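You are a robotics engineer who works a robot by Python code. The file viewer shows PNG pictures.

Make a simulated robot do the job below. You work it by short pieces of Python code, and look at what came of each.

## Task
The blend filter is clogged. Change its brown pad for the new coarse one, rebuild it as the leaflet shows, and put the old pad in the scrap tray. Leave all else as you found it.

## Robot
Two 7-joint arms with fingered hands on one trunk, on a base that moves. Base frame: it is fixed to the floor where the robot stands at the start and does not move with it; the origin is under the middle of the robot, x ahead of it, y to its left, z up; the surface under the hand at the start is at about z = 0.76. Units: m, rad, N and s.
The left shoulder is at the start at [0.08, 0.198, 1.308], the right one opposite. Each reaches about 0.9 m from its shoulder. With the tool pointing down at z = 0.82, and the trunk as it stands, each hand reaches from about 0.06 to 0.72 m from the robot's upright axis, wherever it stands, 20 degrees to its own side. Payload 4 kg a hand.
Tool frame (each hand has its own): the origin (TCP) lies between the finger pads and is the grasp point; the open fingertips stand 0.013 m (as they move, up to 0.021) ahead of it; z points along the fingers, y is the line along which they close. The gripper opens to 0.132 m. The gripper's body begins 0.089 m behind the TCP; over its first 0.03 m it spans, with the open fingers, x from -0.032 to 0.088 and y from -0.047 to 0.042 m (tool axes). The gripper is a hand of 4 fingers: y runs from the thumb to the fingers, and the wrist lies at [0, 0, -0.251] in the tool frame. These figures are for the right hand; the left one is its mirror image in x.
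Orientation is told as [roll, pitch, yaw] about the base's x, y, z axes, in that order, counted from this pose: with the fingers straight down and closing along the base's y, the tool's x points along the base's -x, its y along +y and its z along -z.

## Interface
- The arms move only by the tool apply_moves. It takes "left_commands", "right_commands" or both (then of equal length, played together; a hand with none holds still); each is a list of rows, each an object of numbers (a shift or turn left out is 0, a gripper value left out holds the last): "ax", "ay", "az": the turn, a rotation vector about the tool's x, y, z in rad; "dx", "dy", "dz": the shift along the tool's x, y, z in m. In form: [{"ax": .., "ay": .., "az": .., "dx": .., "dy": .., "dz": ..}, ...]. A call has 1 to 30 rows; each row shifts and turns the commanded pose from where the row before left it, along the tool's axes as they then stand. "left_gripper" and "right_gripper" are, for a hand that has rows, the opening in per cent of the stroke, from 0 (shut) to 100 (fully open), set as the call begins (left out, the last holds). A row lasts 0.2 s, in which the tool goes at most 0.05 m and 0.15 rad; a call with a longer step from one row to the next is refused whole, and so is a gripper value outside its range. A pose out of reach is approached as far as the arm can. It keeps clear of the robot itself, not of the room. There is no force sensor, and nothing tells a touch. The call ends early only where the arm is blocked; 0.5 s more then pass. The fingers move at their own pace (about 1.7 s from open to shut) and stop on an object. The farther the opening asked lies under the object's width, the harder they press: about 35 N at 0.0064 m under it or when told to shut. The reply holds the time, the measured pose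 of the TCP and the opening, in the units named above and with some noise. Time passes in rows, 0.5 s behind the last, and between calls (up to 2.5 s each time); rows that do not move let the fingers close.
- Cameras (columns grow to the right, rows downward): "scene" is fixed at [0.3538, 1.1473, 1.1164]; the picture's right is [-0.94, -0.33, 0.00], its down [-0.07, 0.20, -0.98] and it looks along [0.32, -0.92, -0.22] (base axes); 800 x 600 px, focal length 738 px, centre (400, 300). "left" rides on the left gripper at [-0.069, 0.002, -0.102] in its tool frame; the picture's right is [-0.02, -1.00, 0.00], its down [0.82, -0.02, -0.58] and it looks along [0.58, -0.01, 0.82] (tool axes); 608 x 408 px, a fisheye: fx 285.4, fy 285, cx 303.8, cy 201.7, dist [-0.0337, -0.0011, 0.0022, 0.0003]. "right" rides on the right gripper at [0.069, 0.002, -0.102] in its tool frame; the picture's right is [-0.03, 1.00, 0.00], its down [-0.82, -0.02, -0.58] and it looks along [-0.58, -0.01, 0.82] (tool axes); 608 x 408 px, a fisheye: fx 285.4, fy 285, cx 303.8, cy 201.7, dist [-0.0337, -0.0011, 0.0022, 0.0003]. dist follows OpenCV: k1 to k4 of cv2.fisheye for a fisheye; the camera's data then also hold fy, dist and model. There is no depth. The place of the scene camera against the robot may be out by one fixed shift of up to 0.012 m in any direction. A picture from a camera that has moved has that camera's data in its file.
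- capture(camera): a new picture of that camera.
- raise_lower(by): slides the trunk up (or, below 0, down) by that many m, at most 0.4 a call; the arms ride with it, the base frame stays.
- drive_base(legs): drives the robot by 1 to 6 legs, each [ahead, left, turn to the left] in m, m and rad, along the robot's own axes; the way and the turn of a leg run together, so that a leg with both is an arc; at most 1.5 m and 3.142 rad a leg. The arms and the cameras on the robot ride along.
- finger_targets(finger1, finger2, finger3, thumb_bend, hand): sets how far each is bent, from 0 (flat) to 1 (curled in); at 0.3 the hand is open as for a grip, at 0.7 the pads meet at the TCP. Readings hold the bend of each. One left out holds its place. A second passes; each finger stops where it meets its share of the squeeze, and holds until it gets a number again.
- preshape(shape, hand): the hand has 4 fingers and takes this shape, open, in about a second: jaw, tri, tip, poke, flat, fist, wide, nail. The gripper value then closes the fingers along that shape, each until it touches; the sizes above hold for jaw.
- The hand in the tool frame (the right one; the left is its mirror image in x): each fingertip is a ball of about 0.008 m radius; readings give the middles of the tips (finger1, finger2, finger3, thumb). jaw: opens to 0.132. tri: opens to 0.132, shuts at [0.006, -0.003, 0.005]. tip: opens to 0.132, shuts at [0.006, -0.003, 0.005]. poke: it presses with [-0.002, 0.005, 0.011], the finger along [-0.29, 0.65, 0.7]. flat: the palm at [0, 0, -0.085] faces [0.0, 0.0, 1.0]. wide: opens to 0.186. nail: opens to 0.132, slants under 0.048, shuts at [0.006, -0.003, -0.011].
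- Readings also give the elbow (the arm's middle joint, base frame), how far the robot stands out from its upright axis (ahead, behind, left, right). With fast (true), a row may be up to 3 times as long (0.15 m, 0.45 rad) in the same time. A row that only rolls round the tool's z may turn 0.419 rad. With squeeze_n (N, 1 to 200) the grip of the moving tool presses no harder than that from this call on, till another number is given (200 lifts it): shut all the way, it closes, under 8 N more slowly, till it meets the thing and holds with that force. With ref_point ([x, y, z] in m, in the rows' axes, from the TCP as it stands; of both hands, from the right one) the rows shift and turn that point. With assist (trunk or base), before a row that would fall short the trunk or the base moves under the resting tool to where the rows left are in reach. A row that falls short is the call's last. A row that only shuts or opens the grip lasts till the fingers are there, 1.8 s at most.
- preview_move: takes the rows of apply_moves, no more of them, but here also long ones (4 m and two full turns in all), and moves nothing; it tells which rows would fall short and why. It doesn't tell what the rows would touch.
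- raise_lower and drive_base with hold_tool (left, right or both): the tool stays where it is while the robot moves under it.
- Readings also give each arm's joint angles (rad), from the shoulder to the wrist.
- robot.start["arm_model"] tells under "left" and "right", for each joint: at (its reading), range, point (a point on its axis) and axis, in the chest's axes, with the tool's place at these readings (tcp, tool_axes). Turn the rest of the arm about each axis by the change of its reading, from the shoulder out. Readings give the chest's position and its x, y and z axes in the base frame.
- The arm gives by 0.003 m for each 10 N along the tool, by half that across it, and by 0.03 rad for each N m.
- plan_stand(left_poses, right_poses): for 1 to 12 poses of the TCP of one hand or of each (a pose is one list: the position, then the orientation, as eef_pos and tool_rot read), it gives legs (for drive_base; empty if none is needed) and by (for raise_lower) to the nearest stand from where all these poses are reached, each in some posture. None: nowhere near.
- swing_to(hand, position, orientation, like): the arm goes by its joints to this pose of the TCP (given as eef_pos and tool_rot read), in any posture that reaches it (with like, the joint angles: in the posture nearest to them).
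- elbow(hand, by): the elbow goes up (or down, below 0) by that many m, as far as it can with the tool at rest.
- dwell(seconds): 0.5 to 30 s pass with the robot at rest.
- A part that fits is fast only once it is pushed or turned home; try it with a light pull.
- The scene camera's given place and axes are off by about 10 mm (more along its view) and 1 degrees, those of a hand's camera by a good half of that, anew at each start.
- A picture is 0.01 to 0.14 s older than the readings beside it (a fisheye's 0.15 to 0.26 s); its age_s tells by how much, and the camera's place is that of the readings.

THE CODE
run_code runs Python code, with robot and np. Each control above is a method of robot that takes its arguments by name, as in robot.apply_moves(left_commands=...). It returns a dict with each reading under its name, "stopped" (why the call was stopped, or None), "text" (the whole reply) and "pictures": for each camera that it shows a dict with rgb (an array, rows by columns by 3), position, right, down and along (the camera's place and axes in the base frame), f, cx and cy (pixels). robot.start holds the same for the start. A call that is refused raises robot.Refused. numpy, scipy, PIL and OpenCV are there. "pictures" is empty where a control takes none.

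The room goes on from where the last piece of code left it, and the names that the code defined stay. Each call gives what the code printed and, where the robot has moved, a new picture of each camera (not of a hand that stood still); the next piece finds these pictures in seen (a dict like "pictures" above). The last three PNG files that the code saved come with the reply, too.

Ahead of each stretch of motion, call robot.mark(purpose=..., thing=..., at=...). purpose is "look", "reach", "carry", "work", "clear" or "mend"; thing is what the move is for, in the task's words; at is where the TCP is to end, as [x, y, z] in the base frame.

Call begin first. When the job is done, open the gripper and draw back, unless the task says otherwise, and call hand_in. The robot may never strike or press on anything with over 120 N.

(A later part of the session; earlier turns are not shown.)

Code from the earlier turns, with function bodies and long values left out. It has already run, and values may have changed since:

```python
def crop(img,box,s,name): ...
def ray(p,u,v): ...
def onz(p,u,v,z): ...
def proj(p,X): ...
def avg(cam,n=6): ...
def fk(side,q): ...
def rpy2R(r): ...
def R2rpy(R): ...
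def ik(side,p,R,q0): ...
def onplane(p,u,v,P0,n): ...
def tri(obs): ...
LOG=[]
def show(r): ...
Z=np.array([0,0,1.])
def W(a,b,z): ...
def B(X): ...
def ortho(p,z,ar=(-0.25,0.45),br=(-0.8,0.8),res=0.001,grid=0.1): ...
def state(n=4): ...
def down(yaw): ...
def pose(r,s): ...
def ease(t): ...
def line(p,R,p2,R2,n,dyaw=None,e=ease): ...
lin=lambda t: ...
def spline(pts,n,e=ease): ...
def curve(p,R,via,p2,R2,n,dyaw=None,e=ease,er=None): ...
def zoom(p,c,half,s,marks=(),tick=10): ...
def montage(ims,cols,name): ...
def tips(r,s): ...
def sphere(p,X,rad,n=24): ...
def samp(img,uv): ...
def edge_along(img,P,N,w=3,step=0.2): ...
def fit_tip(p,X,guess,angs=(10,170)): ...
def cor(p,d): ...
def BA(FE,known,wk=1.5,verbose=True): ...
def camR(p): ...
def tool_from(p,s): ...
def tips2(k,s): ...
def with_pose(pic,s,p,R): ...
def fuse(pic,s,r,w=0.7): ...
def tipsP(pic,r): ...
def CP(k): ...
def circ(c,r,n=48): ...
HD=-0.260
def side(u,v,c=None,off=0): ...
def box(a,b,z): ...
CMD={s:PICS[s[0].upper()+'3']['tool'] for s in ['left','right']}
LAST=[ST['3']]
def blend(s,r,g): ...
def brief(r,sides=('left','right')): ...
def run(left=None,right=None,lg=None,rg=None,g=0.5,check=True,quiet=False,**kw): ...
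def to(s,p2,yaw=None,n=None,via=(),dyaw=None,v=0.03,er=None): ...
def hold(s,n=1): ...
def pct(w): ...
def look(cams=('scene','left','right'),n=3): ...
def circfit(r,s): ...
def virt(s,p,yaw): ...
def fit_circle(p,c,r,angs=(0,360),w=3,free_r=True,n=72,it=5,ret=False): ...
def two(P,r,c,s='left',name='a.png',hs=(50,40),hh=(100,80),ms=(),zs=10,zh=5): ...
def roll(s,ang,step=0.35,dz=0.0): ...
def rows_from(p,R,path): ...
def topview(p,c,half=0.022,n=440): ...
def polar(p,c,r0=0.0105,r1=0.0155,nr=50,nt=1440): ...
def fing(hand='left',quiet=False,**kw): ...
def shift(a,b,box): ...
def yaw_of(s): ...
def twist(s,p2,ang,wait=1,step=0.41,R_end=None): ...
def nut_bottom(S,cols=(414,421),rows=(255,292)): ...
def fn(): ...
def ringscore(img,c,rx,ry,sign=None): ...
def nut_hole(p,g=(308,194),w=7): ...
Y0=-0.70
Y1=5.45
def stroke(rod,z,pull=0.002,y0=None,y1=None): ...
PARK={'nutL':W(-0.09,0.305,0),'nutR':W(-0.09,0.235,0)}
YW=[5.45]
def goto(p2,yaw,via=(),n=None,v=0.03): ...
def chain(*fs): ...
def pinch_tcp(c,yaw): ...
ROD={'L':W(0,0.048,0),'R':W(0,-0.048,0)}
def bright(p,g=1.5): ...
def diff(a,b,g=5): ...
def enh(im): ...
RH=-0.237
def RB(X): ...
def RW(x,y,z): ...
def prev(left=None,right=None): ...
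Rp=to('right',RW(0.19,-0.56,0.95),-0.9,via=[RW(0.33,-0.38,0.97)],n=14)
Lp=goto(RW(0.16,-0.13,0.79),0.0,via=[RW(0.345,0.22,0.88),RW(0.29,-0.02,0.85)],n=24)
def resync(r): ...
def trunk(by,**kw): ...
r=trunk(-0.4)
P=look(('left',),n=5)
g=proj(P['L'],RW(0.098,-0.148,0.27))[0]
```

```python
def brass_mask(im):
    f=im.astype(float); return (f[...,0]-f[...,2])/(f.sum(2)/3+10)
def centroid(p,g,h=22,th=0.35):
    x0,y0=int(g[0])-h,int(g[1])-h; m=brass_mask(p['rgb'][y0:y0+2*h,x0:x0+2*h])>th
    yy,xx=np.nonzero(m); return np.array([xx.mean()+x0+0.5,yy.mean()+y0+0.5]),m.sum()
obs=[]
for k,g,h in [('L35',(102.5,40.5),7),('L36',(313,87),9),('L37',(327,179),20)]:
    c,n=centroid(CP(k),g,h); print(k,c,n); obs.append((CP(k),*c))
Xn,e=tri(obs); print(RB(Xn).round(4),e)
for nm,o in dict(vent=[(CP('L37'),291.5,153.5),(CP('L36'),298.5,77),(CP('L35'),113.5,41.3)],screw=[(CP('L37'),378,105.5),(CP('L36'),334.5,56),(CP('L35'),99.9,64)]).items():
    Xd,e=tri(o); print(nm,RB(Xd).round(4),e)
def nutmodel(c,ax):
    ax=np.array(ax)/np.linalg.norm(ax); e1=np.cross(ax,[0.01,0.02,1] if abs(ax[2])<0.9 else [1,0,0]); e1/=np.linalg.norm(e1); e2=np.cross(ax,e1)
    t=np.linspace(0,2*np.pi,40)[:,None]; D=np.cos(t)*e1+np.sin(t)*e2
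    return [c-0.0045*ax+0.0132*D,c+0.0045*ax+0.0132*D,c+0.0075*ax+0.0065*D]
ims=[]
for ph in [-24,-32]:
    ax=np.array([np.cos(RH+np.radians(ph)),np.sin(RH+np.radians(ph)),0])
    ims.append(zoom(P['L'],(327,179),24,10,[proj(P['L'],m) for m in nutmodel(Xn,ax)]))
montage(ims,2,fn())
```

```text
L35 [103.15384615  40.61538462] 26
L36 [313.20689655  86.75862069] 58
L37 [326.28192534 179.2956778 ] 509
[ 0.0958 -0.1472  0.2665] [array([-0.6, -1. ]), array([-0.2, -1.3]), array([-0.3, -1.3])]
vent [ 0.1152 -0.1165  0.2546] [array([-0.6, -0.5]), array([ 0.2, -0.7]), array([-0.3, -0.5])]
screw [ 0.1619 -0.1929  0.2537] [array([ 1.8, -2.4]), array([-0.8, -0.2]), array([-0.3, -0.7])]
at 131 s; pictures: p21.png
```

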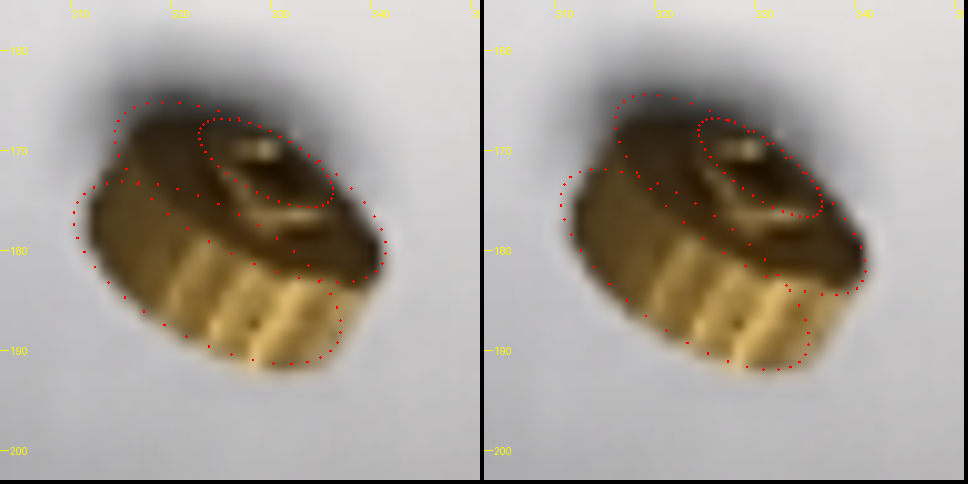

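```python
ph=RH+np.radians(-27); d_=np.array([np.cos(ph),np.sin(ph),0]); yw=ph+np.pi/2-HD
def tcp_for_tip(tip,yw,t=(-0.018,0.031,0.005)): return np.array(tip)-down(HD+yw)@np.array(t)
tip0=Xn-0.021*d_; tip0[2]=0.2775
q=tcp_for_tip(tip0,yw); print(RB(q))
path=goto(q+Z*0.035,yw)
r=run(left=path)
P=look(('left',),n=4)
g=proj(P['L'],Xn)[0]; c,n=centroid(P['L'],g,34); print(g,c,n)
Xn2,e=tri(obs[1:]+[(P['L'],*c)]); print(RB(Xn2).round(4),e)
zoom(P['L'],g,(90,60),5,[proj(P['L'],m) for m in nutmodel(Xn,d_)]).save(fn())
prev(to('left',q,None,n=4))
```

```text
[ 0.09649659 -0.16779431  0.2825    ]
t 134.2 stopped None
left B [-0.4043 -0.2305  0.3161] err [-0.0008  0.0008 -0.0014] tilt [-0.001 -0.003] yaw 1.123 roterr [ 0.002 -0.003  0.   ] w 0.0474 j [-1.543, 0.019, 0.215, 1.082, 2.676, 1.569, 0.613]
   tips [[-0.0181, 0.0311, 0.0049], [0.0176, 0.0692, 0.0065], [0.0183, -0.0705, 0.006], [-0.0184, -0.0305, 0.0053]] [0.56, 0.33, 0.33, 0.56]
look 38
[289.67455174 117.83230929] [284.75589837 118.00816697] 1102
[ 0.0921 -0.1476  0.2622] [array([-0. , -0.1]), array([-0.2, -0.2]), array([-0.4,  0.9])]
every row is in reach
at 134 s; pictures: scene, left, p22.png
```

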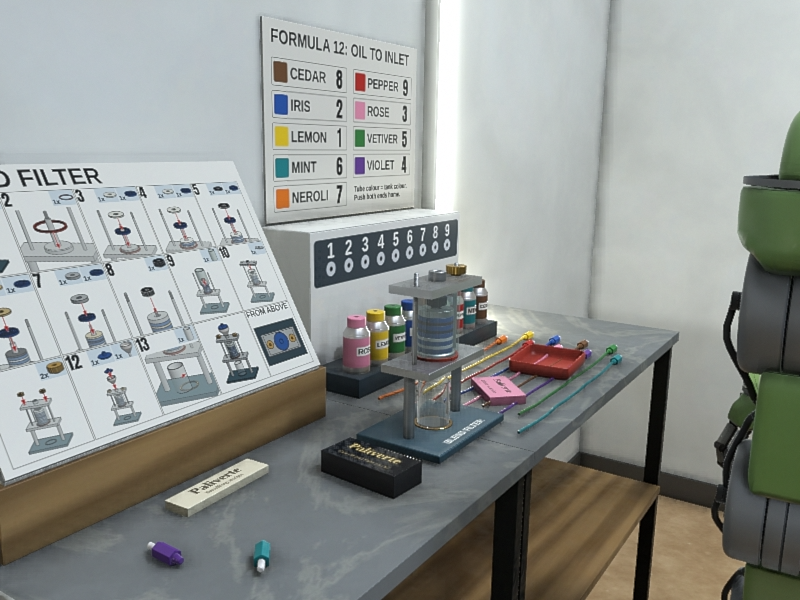

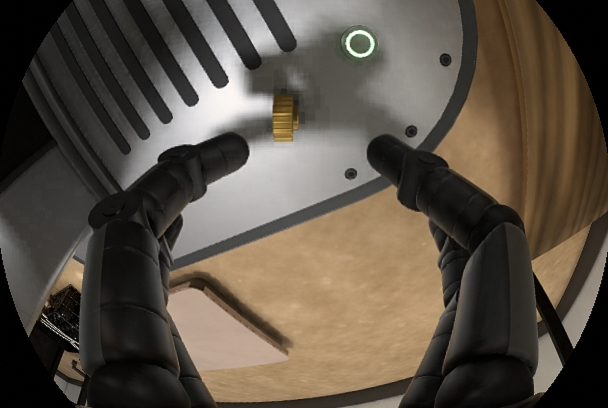

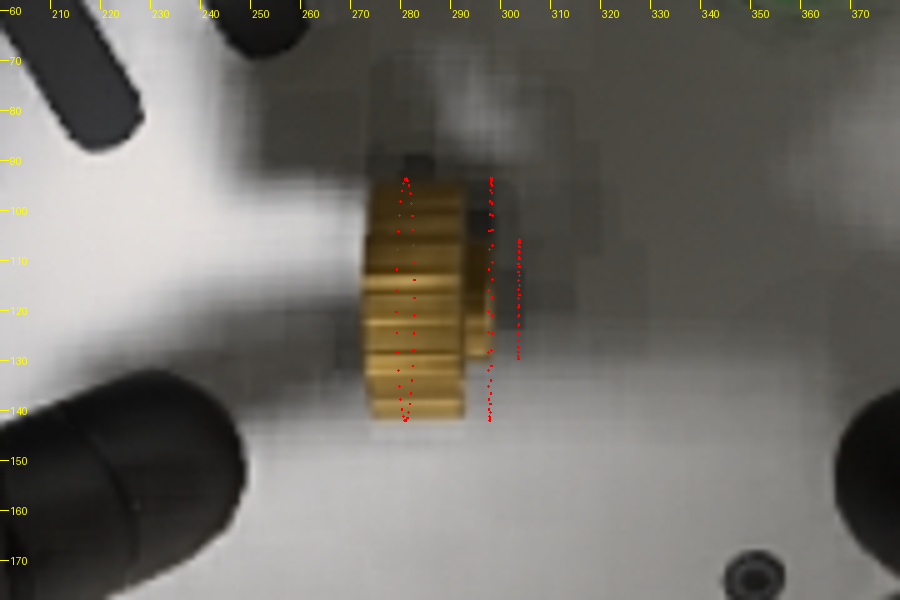

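```python
for nm,o in dict(green=[(CP('L37'),304,116),(CP('L38'),359.5,43.5)],screw=[(CP('L37'),378,105.5),(CP('L38'),411.5,131)],screw2=[(CP('L37'),336,62),(CP('L38'),445.5,60)]).items():
    Xd,e=tri(o); print(nm,RB(Xd).round(4),e)
Xn=Xn2.copy(); DECK=0.250
tip0=Xn-0.0215*d_; tip0[2]=DECK+0.024
q=tcp_for_tip(tip0,yw)
path=chain(lambda:goto(q,yw,n=4),lambda:goto(q+0.023*d_,yw,n=7))
r=run(left=path)
P=look(('left',),n=4)
```

```text
green [ 0.1483 -0.1283  0.2496] [array([-0.5, -0.1]), array([0.1, 0.8])]
screw [ 0.1587 -0.1923  0.2491] [array([-0.5, -0.3]), array([-0. ,  0.7])]
screw2 [ 0.1958 -0.1551  0.2497] [array([-0.4, -0.1]), array([0.1, 0.6])]
t 136.9 stopped None
left B [-0.386  -0.2419  0.279 ] err [ 0.0009 -0.0005  0.    ] tilt [-0.001 -0.003] yaw 1.123 roterr [ 0.002 -0.003  0.   ] w 0.0474 j [-1.496, 0.176, 0.101, 0.885, 2.749, 1.374, 0.641]
   tips [[-0.0181, 0.0311, 0.0049], [0.0176, 0.0692, 0.0065], [0.0183, -0.0705, 0.006], [-0.0184, -0.0305, 0.0053]] [0.56, 0.33, 0.33, 0.56]
look 39
at 137 s; pictures: scene, left
```

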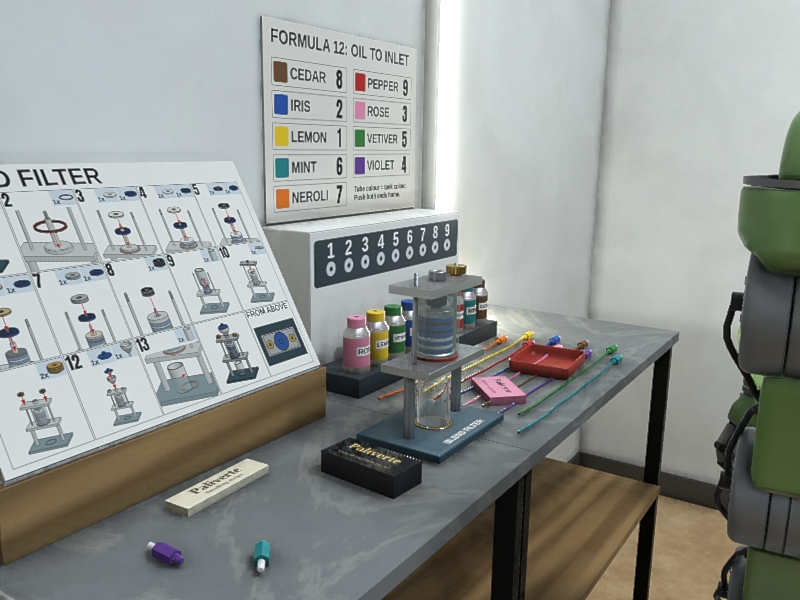

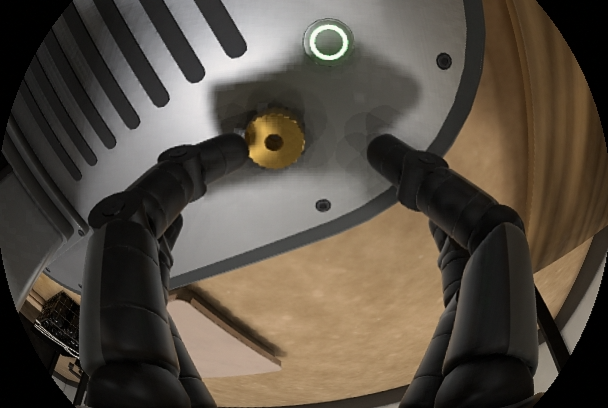

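```python
g=onz(P['L'],275,141,0.2626); c2,r2,e=fit_circle(P['L'],g,0.013,(0,360),w=4); print(RB(c2).round(4),r2,e)
NUT=c2*[1,1,0]
r=run(left=goto(NUT+Z*0.283,yw,n=6),lg=pct(0.028),squeeze_n=25)
P=look(('left',),n=3)
c2,r2,e=fit_circle(P['L'],c2,0.013,(0,360),w=4); p,R=P['L']['tool']; t_=R.T@(c2-p); print(RB(c2).round(4),r2,e,'in tool',t_.round(4))
q=CMD['left'][0]+R[:,0]*t_[0]+R[:,1]*t_[1]; q[2]=0.2652
r=run(left=goto(q,yw,n=4))
r=run(left=hold('left'),lg=0,squeeze_n=25,g=0)
r=run(left=goto(q+Z*0.03,yw,n=4))
P=look(('left',),n=3)
zoom(P['L'],(304,190),(70,50),5,tick=20).save(fn())
```

```text
[ 0.1089 -0.1568  0.2626] 0.012908805774555146 0.5077542680650291
t 138.6 stopped None
left B [-0.3928 -0.2199  0.2828] err [-0.0014 -0.     -0.0002] tilt [-0.001 -0.003] yaw 1.123 roterr [ 0.002 -0.003  0.   ] w 0.0257 j [-1.508, 0.072, 0.143, 0.988, 2.73, 1.424, 0.634]
   tips [[-0.0185, 0.0114, 0.0021], [0.0182, 0.0183, 0.0036], [0.0178, -0.0191, 0.0022], [-0.0185, -0.0148, 0.0029]] [0.69, 0.64, 0.64, 0.64]
look 40
[ 0.1082 -0.1556  0.2626] 0.012929827876757 0.3928145769506806 in tool [-0.0011 -0.0003  0.0206]
t 139.9 stopped None
left B [-0.3899 -0.2196  0.2679] err [ 0.0014 -0.0005  0.0027] tilt [0.004 0.003] yaw 1.123 roterr [0.    0.005 0.   ] w 0.0278 j [-1.497, 0.117, 0.099, 0.923, 2.77, 1.34, 0.649]
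   tips [[-0.018, 0.0209, 0.0053], [0.0188, 0.0216, 0.0058], [0.0183, -0.0218, 0.0051], [-0.018, -0.022, 0.0048]] [0.62, 0.62, 0.61, 0.62]
t 141.4 stopped None
left B [-0.39   -0.2195  0.2678] err [ 0.0007 -0.0002  0.0012] tilt [0.004 0.003] yaw 1.123 roterr [0.    0.002 0.   ] w 0.0002 j [-1.497, 0.115, 0.099, 0.923, 2.77, 1.34, 0.649]
   tips [[-0.0172, 0.0059, 0.0046], [0.0169, 0.0057, 0.0039], [0.0179, -0.0045, 0.0034], [-0.0197, -0.0058, 0.004]] [0.71, 0.71, 0.71, 0.72]
t 142.7 stopped None
left B [-0.3923 -0.2192  0.2955] err [-0.001  -0.0001  0.0003] tilt [0.004 0.003] yaw 1.123 roterr [0.    0.005 0.   ] w 0.0001 j [-1.499, 0.024, 0.178, 1.047, 2.717, 1.482, 0.599]
   tips [[-0.0172, 0.0059, 0.0046], [0.0177, 0.0055, 0.0045], [0.0179, -0.0045, 0.0034], [-0.0197, -0.0058, 0.004]] [0.71, 0.72, 0.72, 0.72]
look 41
at 143 s; pictures: scene, left, p23.png
```

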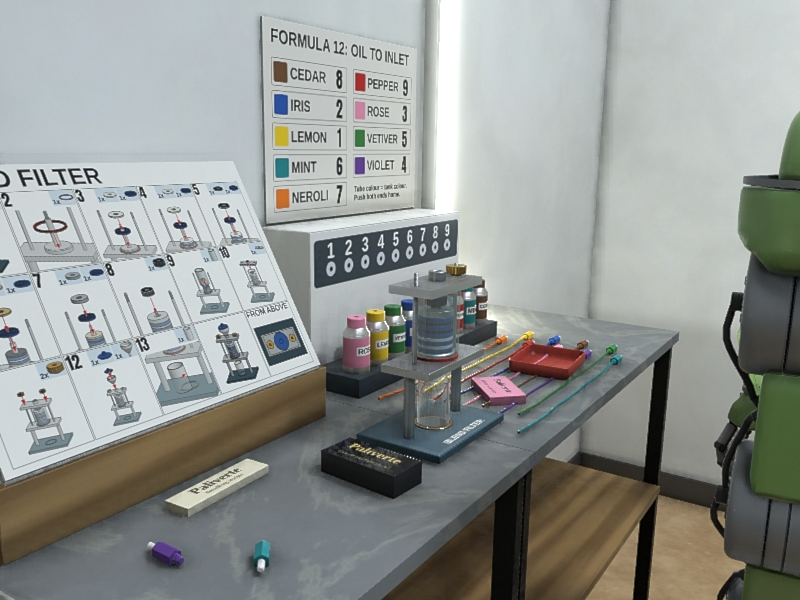

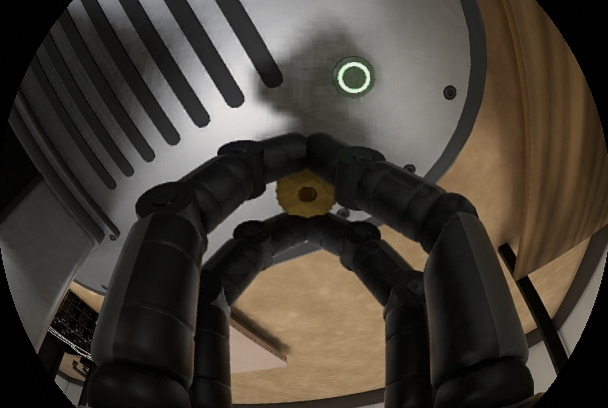

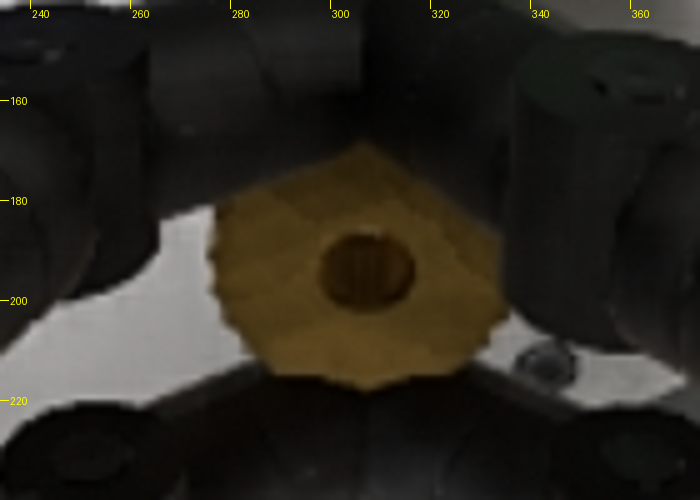

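```python
robot.mark(purpose='mend',thing='left brass nut (back to the bench)',at=(PARK['nutL']+Z*0.777).tolist())
r=trunk(0.4)
def hole(p,g=(308,194)): return nut_hole(p,g)[0]
P=look(('left',),n=2); print(hole(P['L']))
```

```text
t 147.9 stopped None
left B [-0.3908 -0.2195  0.6954] err [0. 0. 0.] tilt [0.004 0.003] yaw 1.123 roterr [0. 0. 0.] w 0.0001 j [-1.499, -0.002, 0.225, 1.04, 2.71, 1.497, 0.593]
   tips [[-0.0172, 0.0059, 0.0046], [0.0177, 0.0055, 0.0045], [0.0179, -0.0045, 0.0034], [-0.0197, -0.0058, 0.004]] [0.71, 0.72, 0.72, 0.72]
right B [-0.3003 -0.6236  0.9477] err [0. 0. 0.] tilt [0.    0.002] yaw -0.899 roterr [0. 0. 0.] w 0.0407 j [1.281, -0.382, 1.108, 1.161, 2.217, 2.419, 0.283]
   tips [[0.0177, 0.0278, 0.005], [-0.0183, 0.0284, 0.0056], [-0.0179, -0.0273, 0.0041], [0.0186, -0.0262, 0.005]] [0.58, 0.58, 0.59, 0.58]
look 42
[307.5  194.75]
at 148 s; pictures: scene, right, left
```

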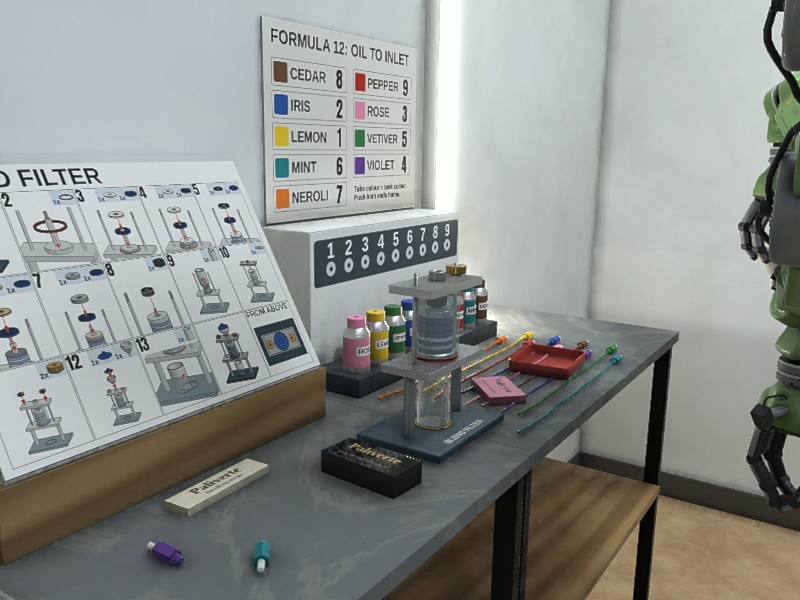

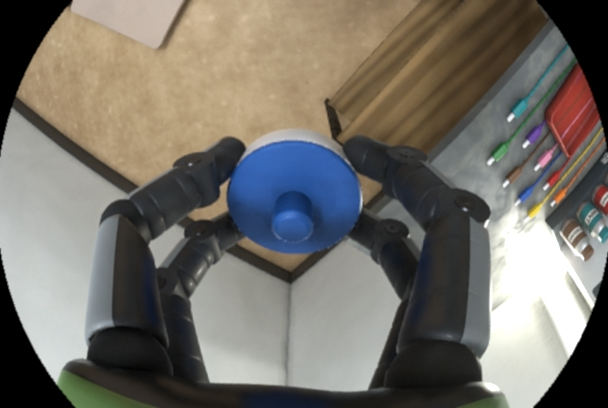

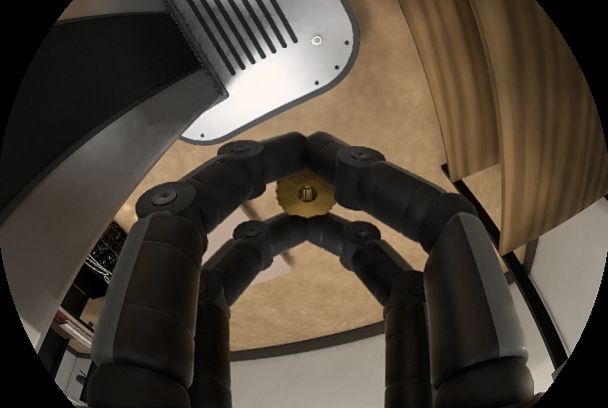

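```python
PARK['nutL']=W(-0.08,0.29,0)
q=PARK['nutL']
Lp=chain(lambda:goto(q+Z*0.80,1.123,via=[RW(0.19,-0.09,0.79),RW(0.29,0.04,0.84),RW(0.36,0.22,0.84)],n=22),lambda:goto(q+Z*0.785,1.123,n=2))
WATCH=W(-0.09,-0.22,0.975)
Rp=hold('right',9)+to('right',WATCH,0.0,via=[RW(0.33,-0.40,0.97)],n=15)
r=run(left=Lp,right=Rp)
r=run(left=goto(q+Z*0.7765,1.123,n=3),g=0.3)
P=look(('left',),n=2); print(hole(P['L']))
r=fing(finger1=0.60,finger3=0.60)
Pa=look(('left',),n=2)
r=fing(finger2=0.60,thumb_bend=0.60)
P=look(('left','scene'),n=2)
montage([zoom(Pa['L'],(304,190),(70,50),4,tick=20),zoom(P['L'],(304,190),(70,50),4,tick=20)],2,fn())
```

```text
t 154.2 stopped None
left B [-0.0833  0.2911  0.7859] err [-0.0033  0.0011  0.0009] tilt [-0.003 -0.001] yaw 1.124 roterr [-0.001 -0.003  0.001] w 0.0001 j [0.415, -0.166, 0.565, 1.107, 2.573, 1.815, -1.454]
   tips [[-0.0172, 0.0059, 0.0046], [0.0178, 0.0034, 0.0026], [0.0182, -0.0034, 0.003], [-0.0183, -0.0036, 0.0044]] [0.71, 0.72, 0.72, 0.72]
right B [-0.0896 -0.2214  0.9761] err [ 0.0004 -0.0014  0.0011] tilt [0.004 0.002] yaw 0.001 roterr [0.004 0.001 0.001] w 0.0407 j [-0.106, -0.572, 1.161, 1.395, 2.061, 2.621, 0.616]
   tips [[0.0177, 0.0278, 0.005], [-0.0183, 0.0284, 0.0056], [-0.0179, -0.0273, 0.0041], [0.0186, -0.0262, 0.005]] [0.58, 0.58, 0.59, 0.58]
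t 155.2 stopped None
left B [-0.0803  0.2921  0.7767] err [-0.0003  0.0021  0.0002] tilt [-0.003 -0.001] yaw 1.124 roterr [-0.001 -0.003  0.001] w 0.0001 j [0.415, -0.145, 0.543, 1.084, 2.59, 1.782, -1.436]
   tips [[-0.0172, 0.0059, 0.0046], [0.0178, 0.0034, 0.0026], [0.0182, -0.0034, 0.003], [-0.0183, -0.0036, 0.0044]] [0.71, 0.72, 0.72, 0.72]
look 43
[309.   194.25]
t 156.6 stopped None
left B [-0.0802  0.2922  0.777 ] err [-0.0001  0.0016  0.0004] tilt [-0.003 -0.001] yaw 1.124 roterr [-0.001 -0.002  0.001] w 0.0015 j [0.415, -0.145, 0.543, 1.086, 2.588, 1.782, -1.436]
   tips [[-0.0182, 0.0253, 0.0048], [0.0178, -0.0185, -0.0096], [0.0184, -0.0262, 0.0061], [-0.0174, 0.0116, -0.0064]] [0.6, 0.84, 0.59, 0.79]
look 44
t 157.8 stopped None
left B [-0.0801  0.2917  0.7767] err [-0.      0.0011  0.0001] tilt [-0.003 -0.001] yaw 1.124 roterr [-0.001 -0.002  0.001] w 0.0344 j [0.414, -0.145, 0.541, 1.084, 2.59, 1.782, -1.436]
   tips [[-0.0182, 0.0253, 0.0048], [0.0183, 0.0189, 0.0046], [0.0179, -0.0253, 0.0048], [-0.0172, -0.025, 0.0048]] [0.6, 0.63, 0.6, 0.6]
look 45
at 158 s; pictures: scene, right, left, p24.png
```

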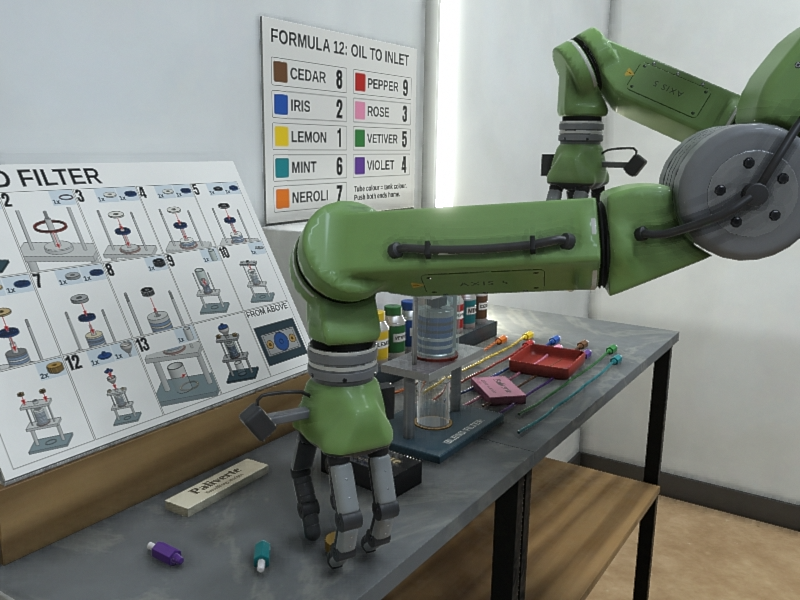

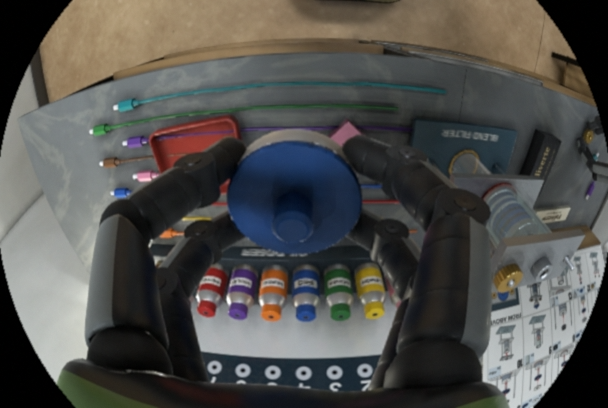

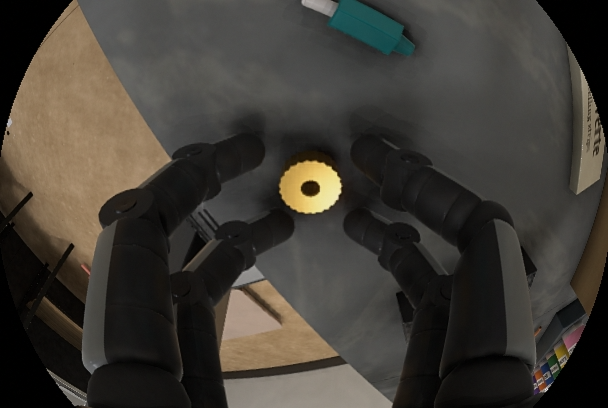

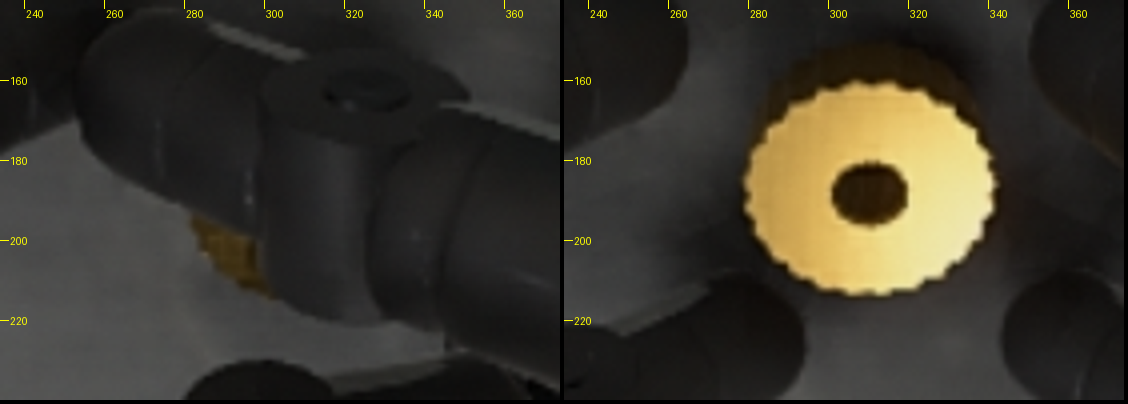

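```python
c2,r2,e=fit_circle(P['L'],onz(P['L'],310.5,188,0.773),0.013,(0,360),w=4); print(B(c2).round(4),r2,e); PARK['nutL']=c2*[1,1,0]
robot.mark(purpose='reach',thing='right brass nut',at=(ROD['R']+Z*0.972).tolist())
run(left=goto(CMD['left'][0]+Z*0.03,1.123,n=2),quiet=True)
r=run(left=goto(ROD['R']+Z*0.995,Y0,via=[W(-0.07,0.24,0.90),W(-0.03,0.09,1.005)],n=17),lg=pct(0.021))
P=look(('left',),n=2)
c2,r2,e=fit_circle(P['L'],ROD['R']+Z*0.9692,0.013,(0,360),w=4); p,R=P['L']['tool']; print(B(c2).round(4),r2,e,'in tool',(R.T@(c2-p)).round(4))
r=run(left=goto(ROD['R']+Z*0.9725,Y0,n=4))
robot.mark(purpose='work',thing='right brass nut (unscrew)',at=(ROD['R']+Z*0.975).tolist())
r=run(left=twist('left',ROD['R']+Z*0.9725,Y1-Y0),lg=0,squeeze_n=25,g=0); YW[0]=Y1
P=look(('left','scene'),n=2); h,t=nut_hole(P['L']); print(h,(t[1]-h[1])/1.33)
```

```text
[-0.0781  0.2927  0.773 ] 0.012925868276658412 0.31367024212632755
t 163.0 stopped None
left B [ 0.0007 -0.0464  0.995 ] err [0.0007 0.0016 0.    ] tilt [ 0.001 -0.003] yaw -0.7 roterr [-0.002 -0.003  0.   ] w 0.0203 j [-0.421, -0.059, 1.154, 0.78, 2.243, 2.386, -2.77]
   tips [[-0.0187, 0.0176, 0.0046], [0.0184, 0.0175, 0.0048], [0.0174, -0.0184, 0.0045], [-0.018, -0.0177, 0.0054]] [0.64, 0.64, 0.64, 0.64]
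look 46
[-0.0001 -0.0469  0.9692] 0.013220688897796313 0.270950700400846 in tool [ 0.0003 -0.0014  0.0264]
t 165.1 stopped None
left B [ 0.0006 -0.0487  0.9732] err [ 0.0006 -0.0007  0.0007] tilt [ 0.001 -0.002] yaw -0.698 roterr [-0.001 -0.002  0.002] w 0.0201 j [-0.422, -0.052, 1.086, 0.803, 2.29, 2.314, -2.717]
   tips [[-0.0187, 0.0176, 0.0046], [0.0184, 0.0175, 0.0048], [0.0174, -0.0184, 0.0045], [-0.018, -0.0177, 0.0054]] [0.64, 0.64, 0.64, 0.64]
t 169.6 stopped None
left B [ 0.0006 -0.0483  0.9733] err [ 0.0006 -0.0003  0.0008] tilt [0.    0.001] yaw -0.823 roterr [0.001 0.    0.009] w 0.0 j [-0.424, 0.414, 0.026, 1.623, 1.833, 2.873, 2.985]
   tips [[-0.0185, 0.0016, 0.003], [0.0175, 0.0025, 0.0034], [0.0182, -0.0031, 0.0032], [-0.0188, -0.0043, 0.0033]] [0.73, 0.72, 0.73, 0.72]
look 47
[308.25 195.75] 2.556390977443613
at 170 s; pictures: scene, left
```

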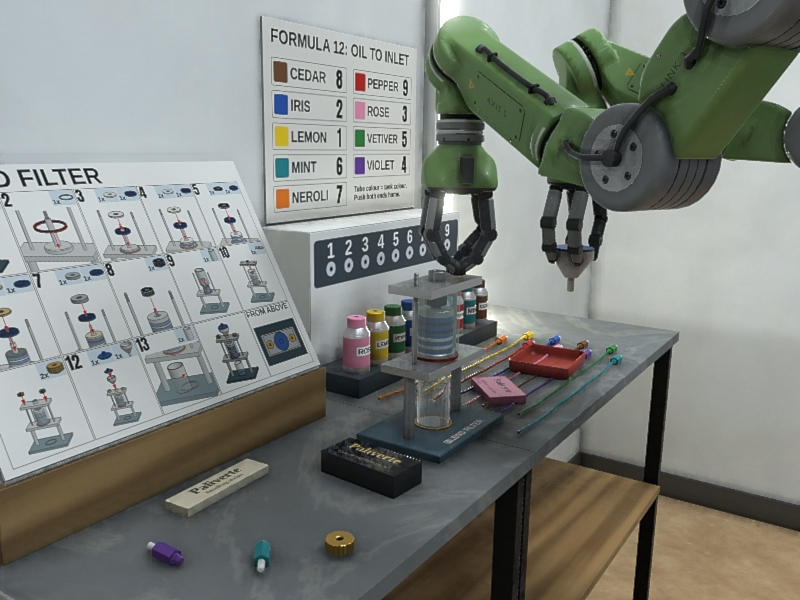

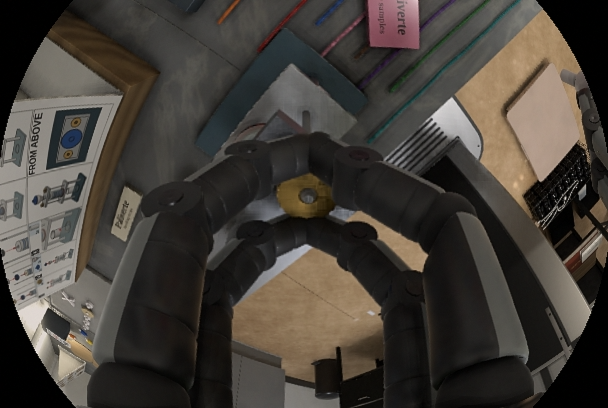

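```python
YR0,YR1=-0.88,5.33
allims=[]
for i in range(5):
    ims,m=stroke('R',0.9732+0.0007*i,pull=0.0008 if i<3 else 0.002,y0=YR0,y1=YR1); allims=allims[-4:]+ims
    if m[0][1]-m[1][1]>2.0: print('free after stroke',i+2); break
YW[0]=YR1
montage(allims,4,fn())
```

```text
look 48
look 49
t 178.8 j7 -2.894 2.855 B [ 0.001  -0.0457  0.9747] [(array([305.5 , 192.25]), np.float64(2.56)), (array([308.5, 195.5]), np.float64(2.26))]
look 50
look 51
t 187.8 j7 -2.883 2.897 B [-0.0009 -0.049   0.9751] [(array([306.25, 194.25]), np.float64(1.95)), (array([306.5 , 195.75]), np.float64(1.35))]
look 52
look 53
t 196.9 j7 -2.887 2.883 B [ 0.0003 -0.0484  0.9752] [(array([306.  , 193.25]), np.float64(1.2)), (array([306.25, 196.75]), np.float64(-0.15))]
look 54
look 55
t 206.2 j7 -2.896 2.857 B [ 0.0002 -0.0474  0.9767] [(array([306.5 , 194.25]), np.float64(0.45)), (array([309.  , 195.25]), np.float64(-0.75))]
look 56
look 57
t 215.2 j7 -2.901 2.866 B [ 0.0006 -0.0486  0.9785] [(array([308.  , 195.75]), np.float64(-0.3)), (array([308.  , 198.25]), np.float64(-2.26))]
at 215 s; pictures: scene, left, p25.png
```

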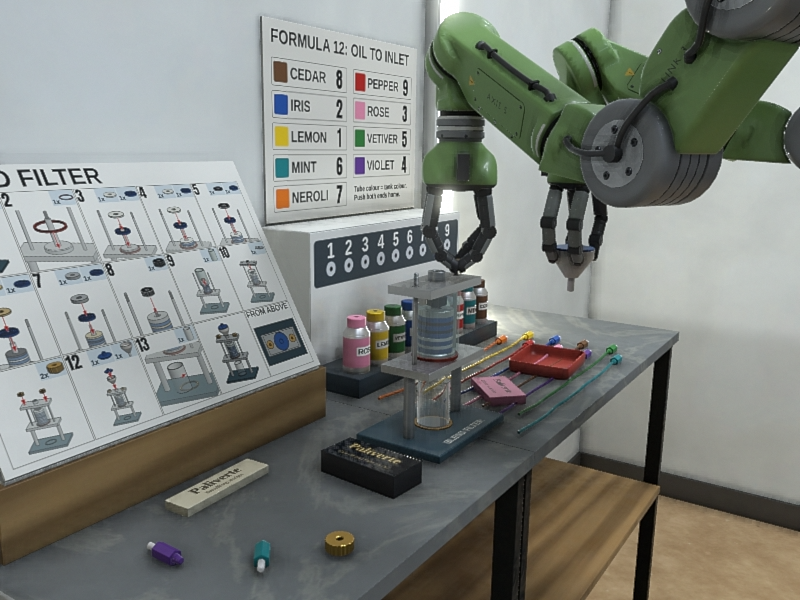

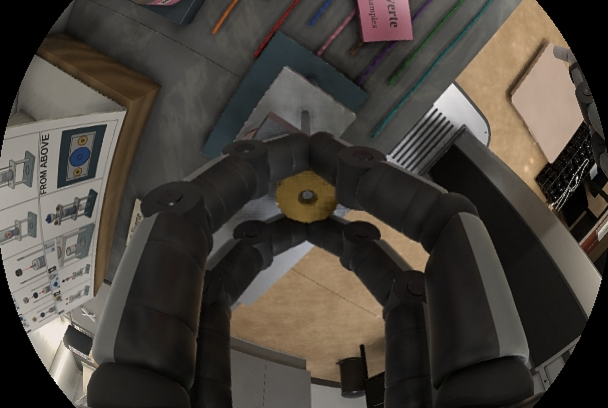

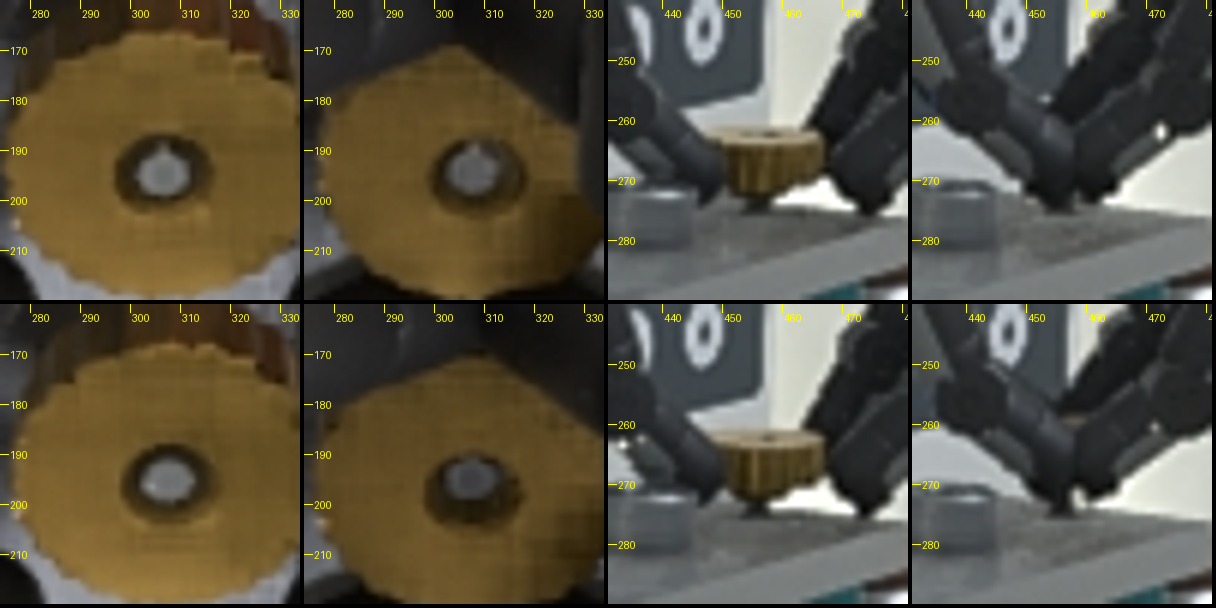

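```python
robot.mark(purpose='carry',thing='right brass nut',at=W(-0.08,0.22,0.776).tolist())
r=run(left=goto(ROD['R']+Z*0.998,YR1,n=4),g=0.3)
P=look(('left','scene'),n=2); print(hole(P['L'],(308,197)))
montage([zoom(P['L'],(304,190),50,4),zoom(P['S'],(450,258),(50,33),6)],2,fn())
```

```text
t 216.6 stopped None
left B [ 0.0012 -0.0482  0.9979] err [ 0.0012 -0.0002 -0.0001] tilt [-0.003 -0.004] yaw -0.959 roterr [-0.005  0.001 -0.006] w 0.0 j [-0.422, 0.232, 0.449, 1.389, 1.829, 2.882, 2.841]
   tips [[-0.0182, 0.0042, 0.0045], [0.018, 0.0046, 0.0037], [0.0187, -0.0055, 0.0041], [-0.0191, -0.0051, 0.0042]] [0.72, 0.72, 0.72, 0.72]
look 58
[307.75 198.25]
at 217 s; pictures: scene, left, p26.png
```

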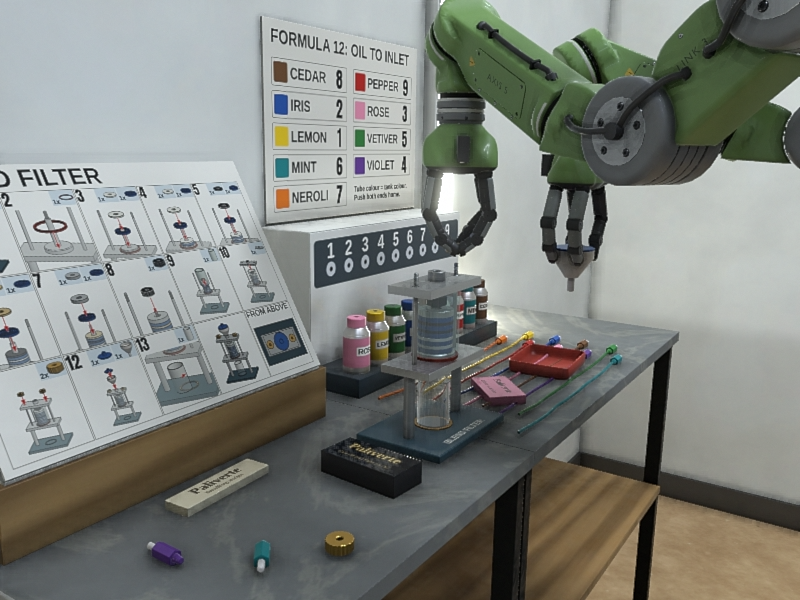

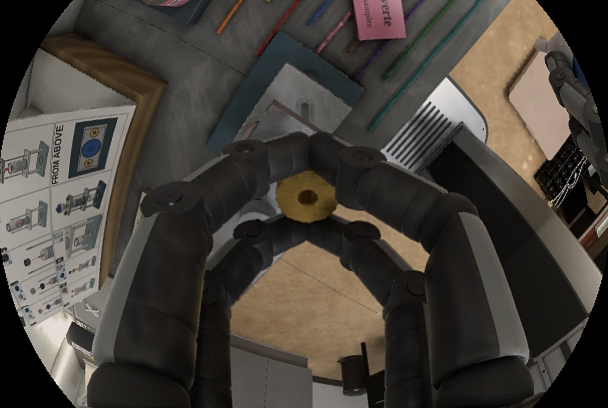

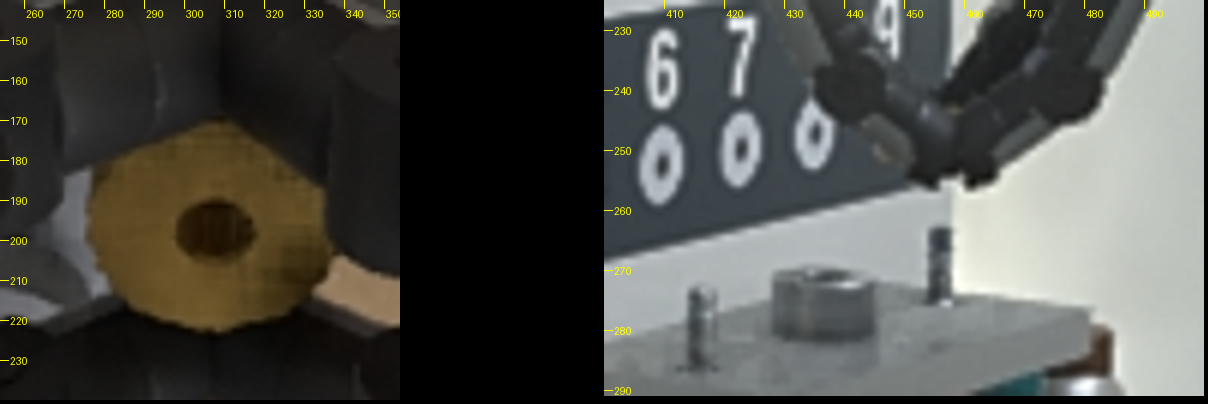

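```python
PARK['nutR']=W(-0.088,0.225,0); q=PARK['nutR']; YP=3*np.pi/2
r=run(left=chain(lambda:goto(q+Z*0.79,YP,via=[W(-0.02,0.06,1.005),W(-0.07,0.19,0.94),q+Z*0.84]),lambda:goto(q+Z*0.785,YP,n=1)))
r=run(left=goto(q+Z*0.776,YP,n=3),g=0.3)
robot.mark(purpose='clear',thing='right brass nut',at=(q+Z*0.80).tolist())
r=fing(finger1=0.60,finger3=0.60,finger2=0.715,thumb_bend=0.715)
Pa=look(('left',),n=2)
r=fing(finger2=0.60,thumb_bend=0.60)
P=look(('left','scene'),n=2)
montage([zoom(Pa['L'],(304,190),(70,50),3,tick=20),zoom(P['L'],(304,190),(70,50),3,tick=20)],2,fn())
```

```text
t 221.0 stopped None
left B [-0.0876  0.2264  0.7871] err [0.0004 0.0014 0.0021] tilt [0.    0.005] yaw -1.57 roterr [ 0.005 -0.001  0.001] w 0.0 j [0.251, -0.119, 0.279, 1.391, 2.538, 1.881, 2.271]
   tips [[-0.0182, 0.0042, 0.0045], [0.018, 0.0046, 0.0037], [0.0187, -0.0055, 0.0041], [-0.0191, -0.0051, 0.0042]] [0.72, 0.72, 0.72, 0.72]
t 222.1 stopped None
left B [-0.0874  0.2251  0.775 ] err [ 0.0006  0.0001 -0.001 ] tilt [-0.001  0.004] yaw -1.568 roterr [ 0.004 -0.     0.003] w 0.0 j [0.246, -0.103, 0.257, 1.367, 2.56, 1.836, 2.299]
   tips [[-0.0182, 0.0042, 0.0045], [0.018, 0.0046, 0.0037], [0.0187, -0.0055, 0.0041], [-0.0191, -0.0051, 0.0042]] [0.72, 0.72, 0.72, 0.72]
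t 223.4 stopped None
left B [-0.0874  0.2252  0.7751] err [ 0.0004  0.0002 -0.0006] tilt [0.    0.005] yaw -1.57 roterr [ 0.004 -0.001 -0.   ] w 0.0153 j [0.246, -0.105, 0.257, 1.367, 2.559, 1.836, 2.299]
   tips [[-0.0182, 0.0242, 0.0055], [0.0183, 0.0057, 0.0035], [0.0182, -0.0247, 0.0044], [-0.0173, -0.006, 0.0052]] [0.6, 0.71, 0.6, 0.7]
look 59
t 224.7 stopped None
left B [-0.0874  0.2252  0.7752] err [ 0.0004  0.0002 -0.0005] tilt [0.    0.005] yaw -1.57 roterr [ 0.004 -0.001 -0.   ] w 0.034 j [0.246, -0.105, 0.257, 1.367, 2.559, 1.836, 2.299]
   tips [[-0.0182, 0.0242, 0.0055], [0.0183, 0.0232, 0.0053], [0.0182, -0.0247, 0.0044], [-0.0176, -0.0245, 0.0051]] [0.6, 0.6, 0.6, 0.59]
look 60
at 225 s; pictures: scene, left, p27.png
```

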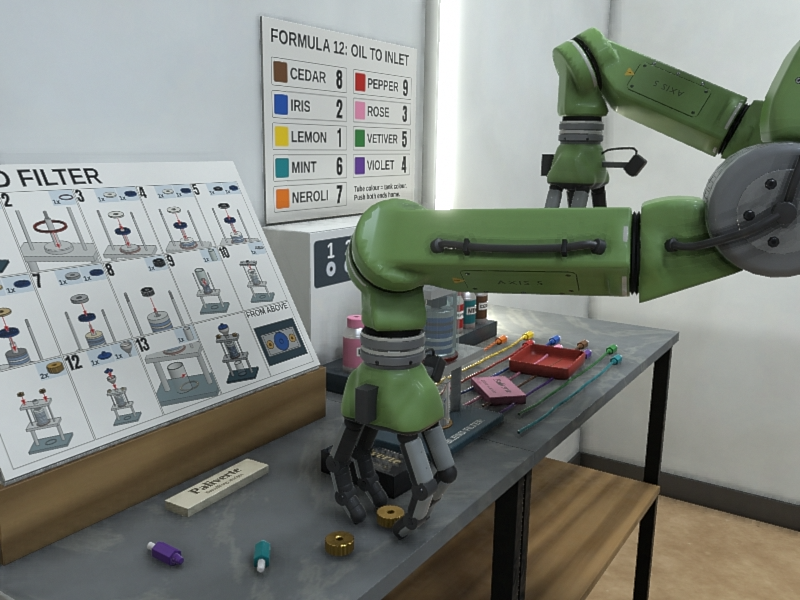

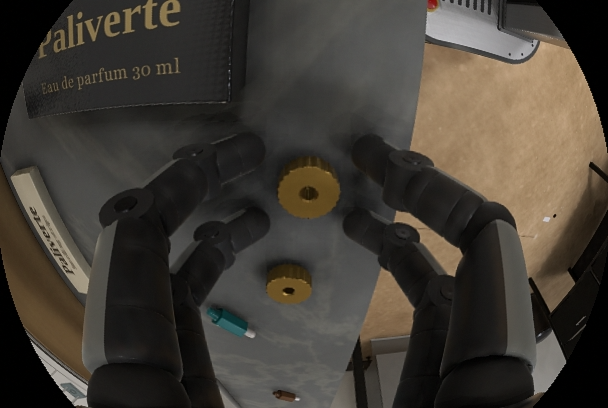

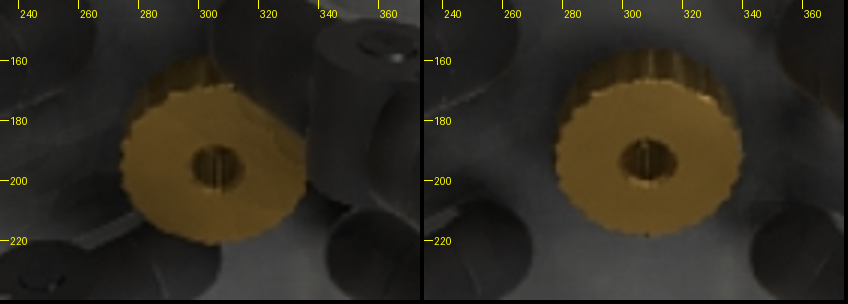

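```python
c2,r2,e=fit_circle(P['L'],onz(P['L'],308.5,193,0.773),0.013,(0,360),w=4); print(B(c2).round(4),r2,e); PARK['nutR']=c2*[1,1,0]
robot.mark(purpose='reach',thing='top plate',at=W(0,0,0.9575).tolist())
run(left=goto(CMD['left'][0]+Z*0.04,YP,n=2),quiet=True)
r=run(left=goto(W(0,0,0.985),YP,via=[W(-0.07,0.19,0.93),W(-0.02,0.06,1.005)]),lg=pct(0.078))
P=look(('left','scene'),n=3)
c2,r2,e=fit_circle(P['L'],W(0,0,0.969),0.011,(0,360),w=4); p,R=P['L']['tool']; print(B(c2).round(4),r2,e,'in tool',(R.T@(c2-p)).round(4))
zoom(P['L'],(304,150),(130,140),3,[proj(P['L'],m) for m in [circ(c2,r2),box(0.03,0.062,0.957),circ(ROD['L']+Z*0.973,0.002,12),circ(ROD['R']+Z*0.973,0.002,12)]],tick=20).save(fn())
```

```text
[-0.0889  0.2256  0.773 ] 0.012981668455318859 0.2830623629032619
t 229.2 stopped None
left B [0.0001 0.001  0.9889] err [0.0001 0.001  0.0039] tilt [ 0.001 -0.006] yaw -1.569 roterr [-0.006  0.001  0.002] w 0.0774 j [-0.321, 0.077, 0.66, 1.309, 1.918, 2.789, 2.218]
   tips [[-0.0179, 0.0475, 0.0047], [0.0179, 0.0468, 0.0057], [0.0176, -0.0471, 0.0048], [-0.0176, -0.0474, 0.0051]] [0.46, 0.46, 0.46, 0.48]
look 61
[0.     0.0018 0.969 ] 0.011033155795246753 0.25358048588345583 in tool [0.0011 0.0004 0.0201]
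at 229 s; pictures: scene, left, p28.png
```

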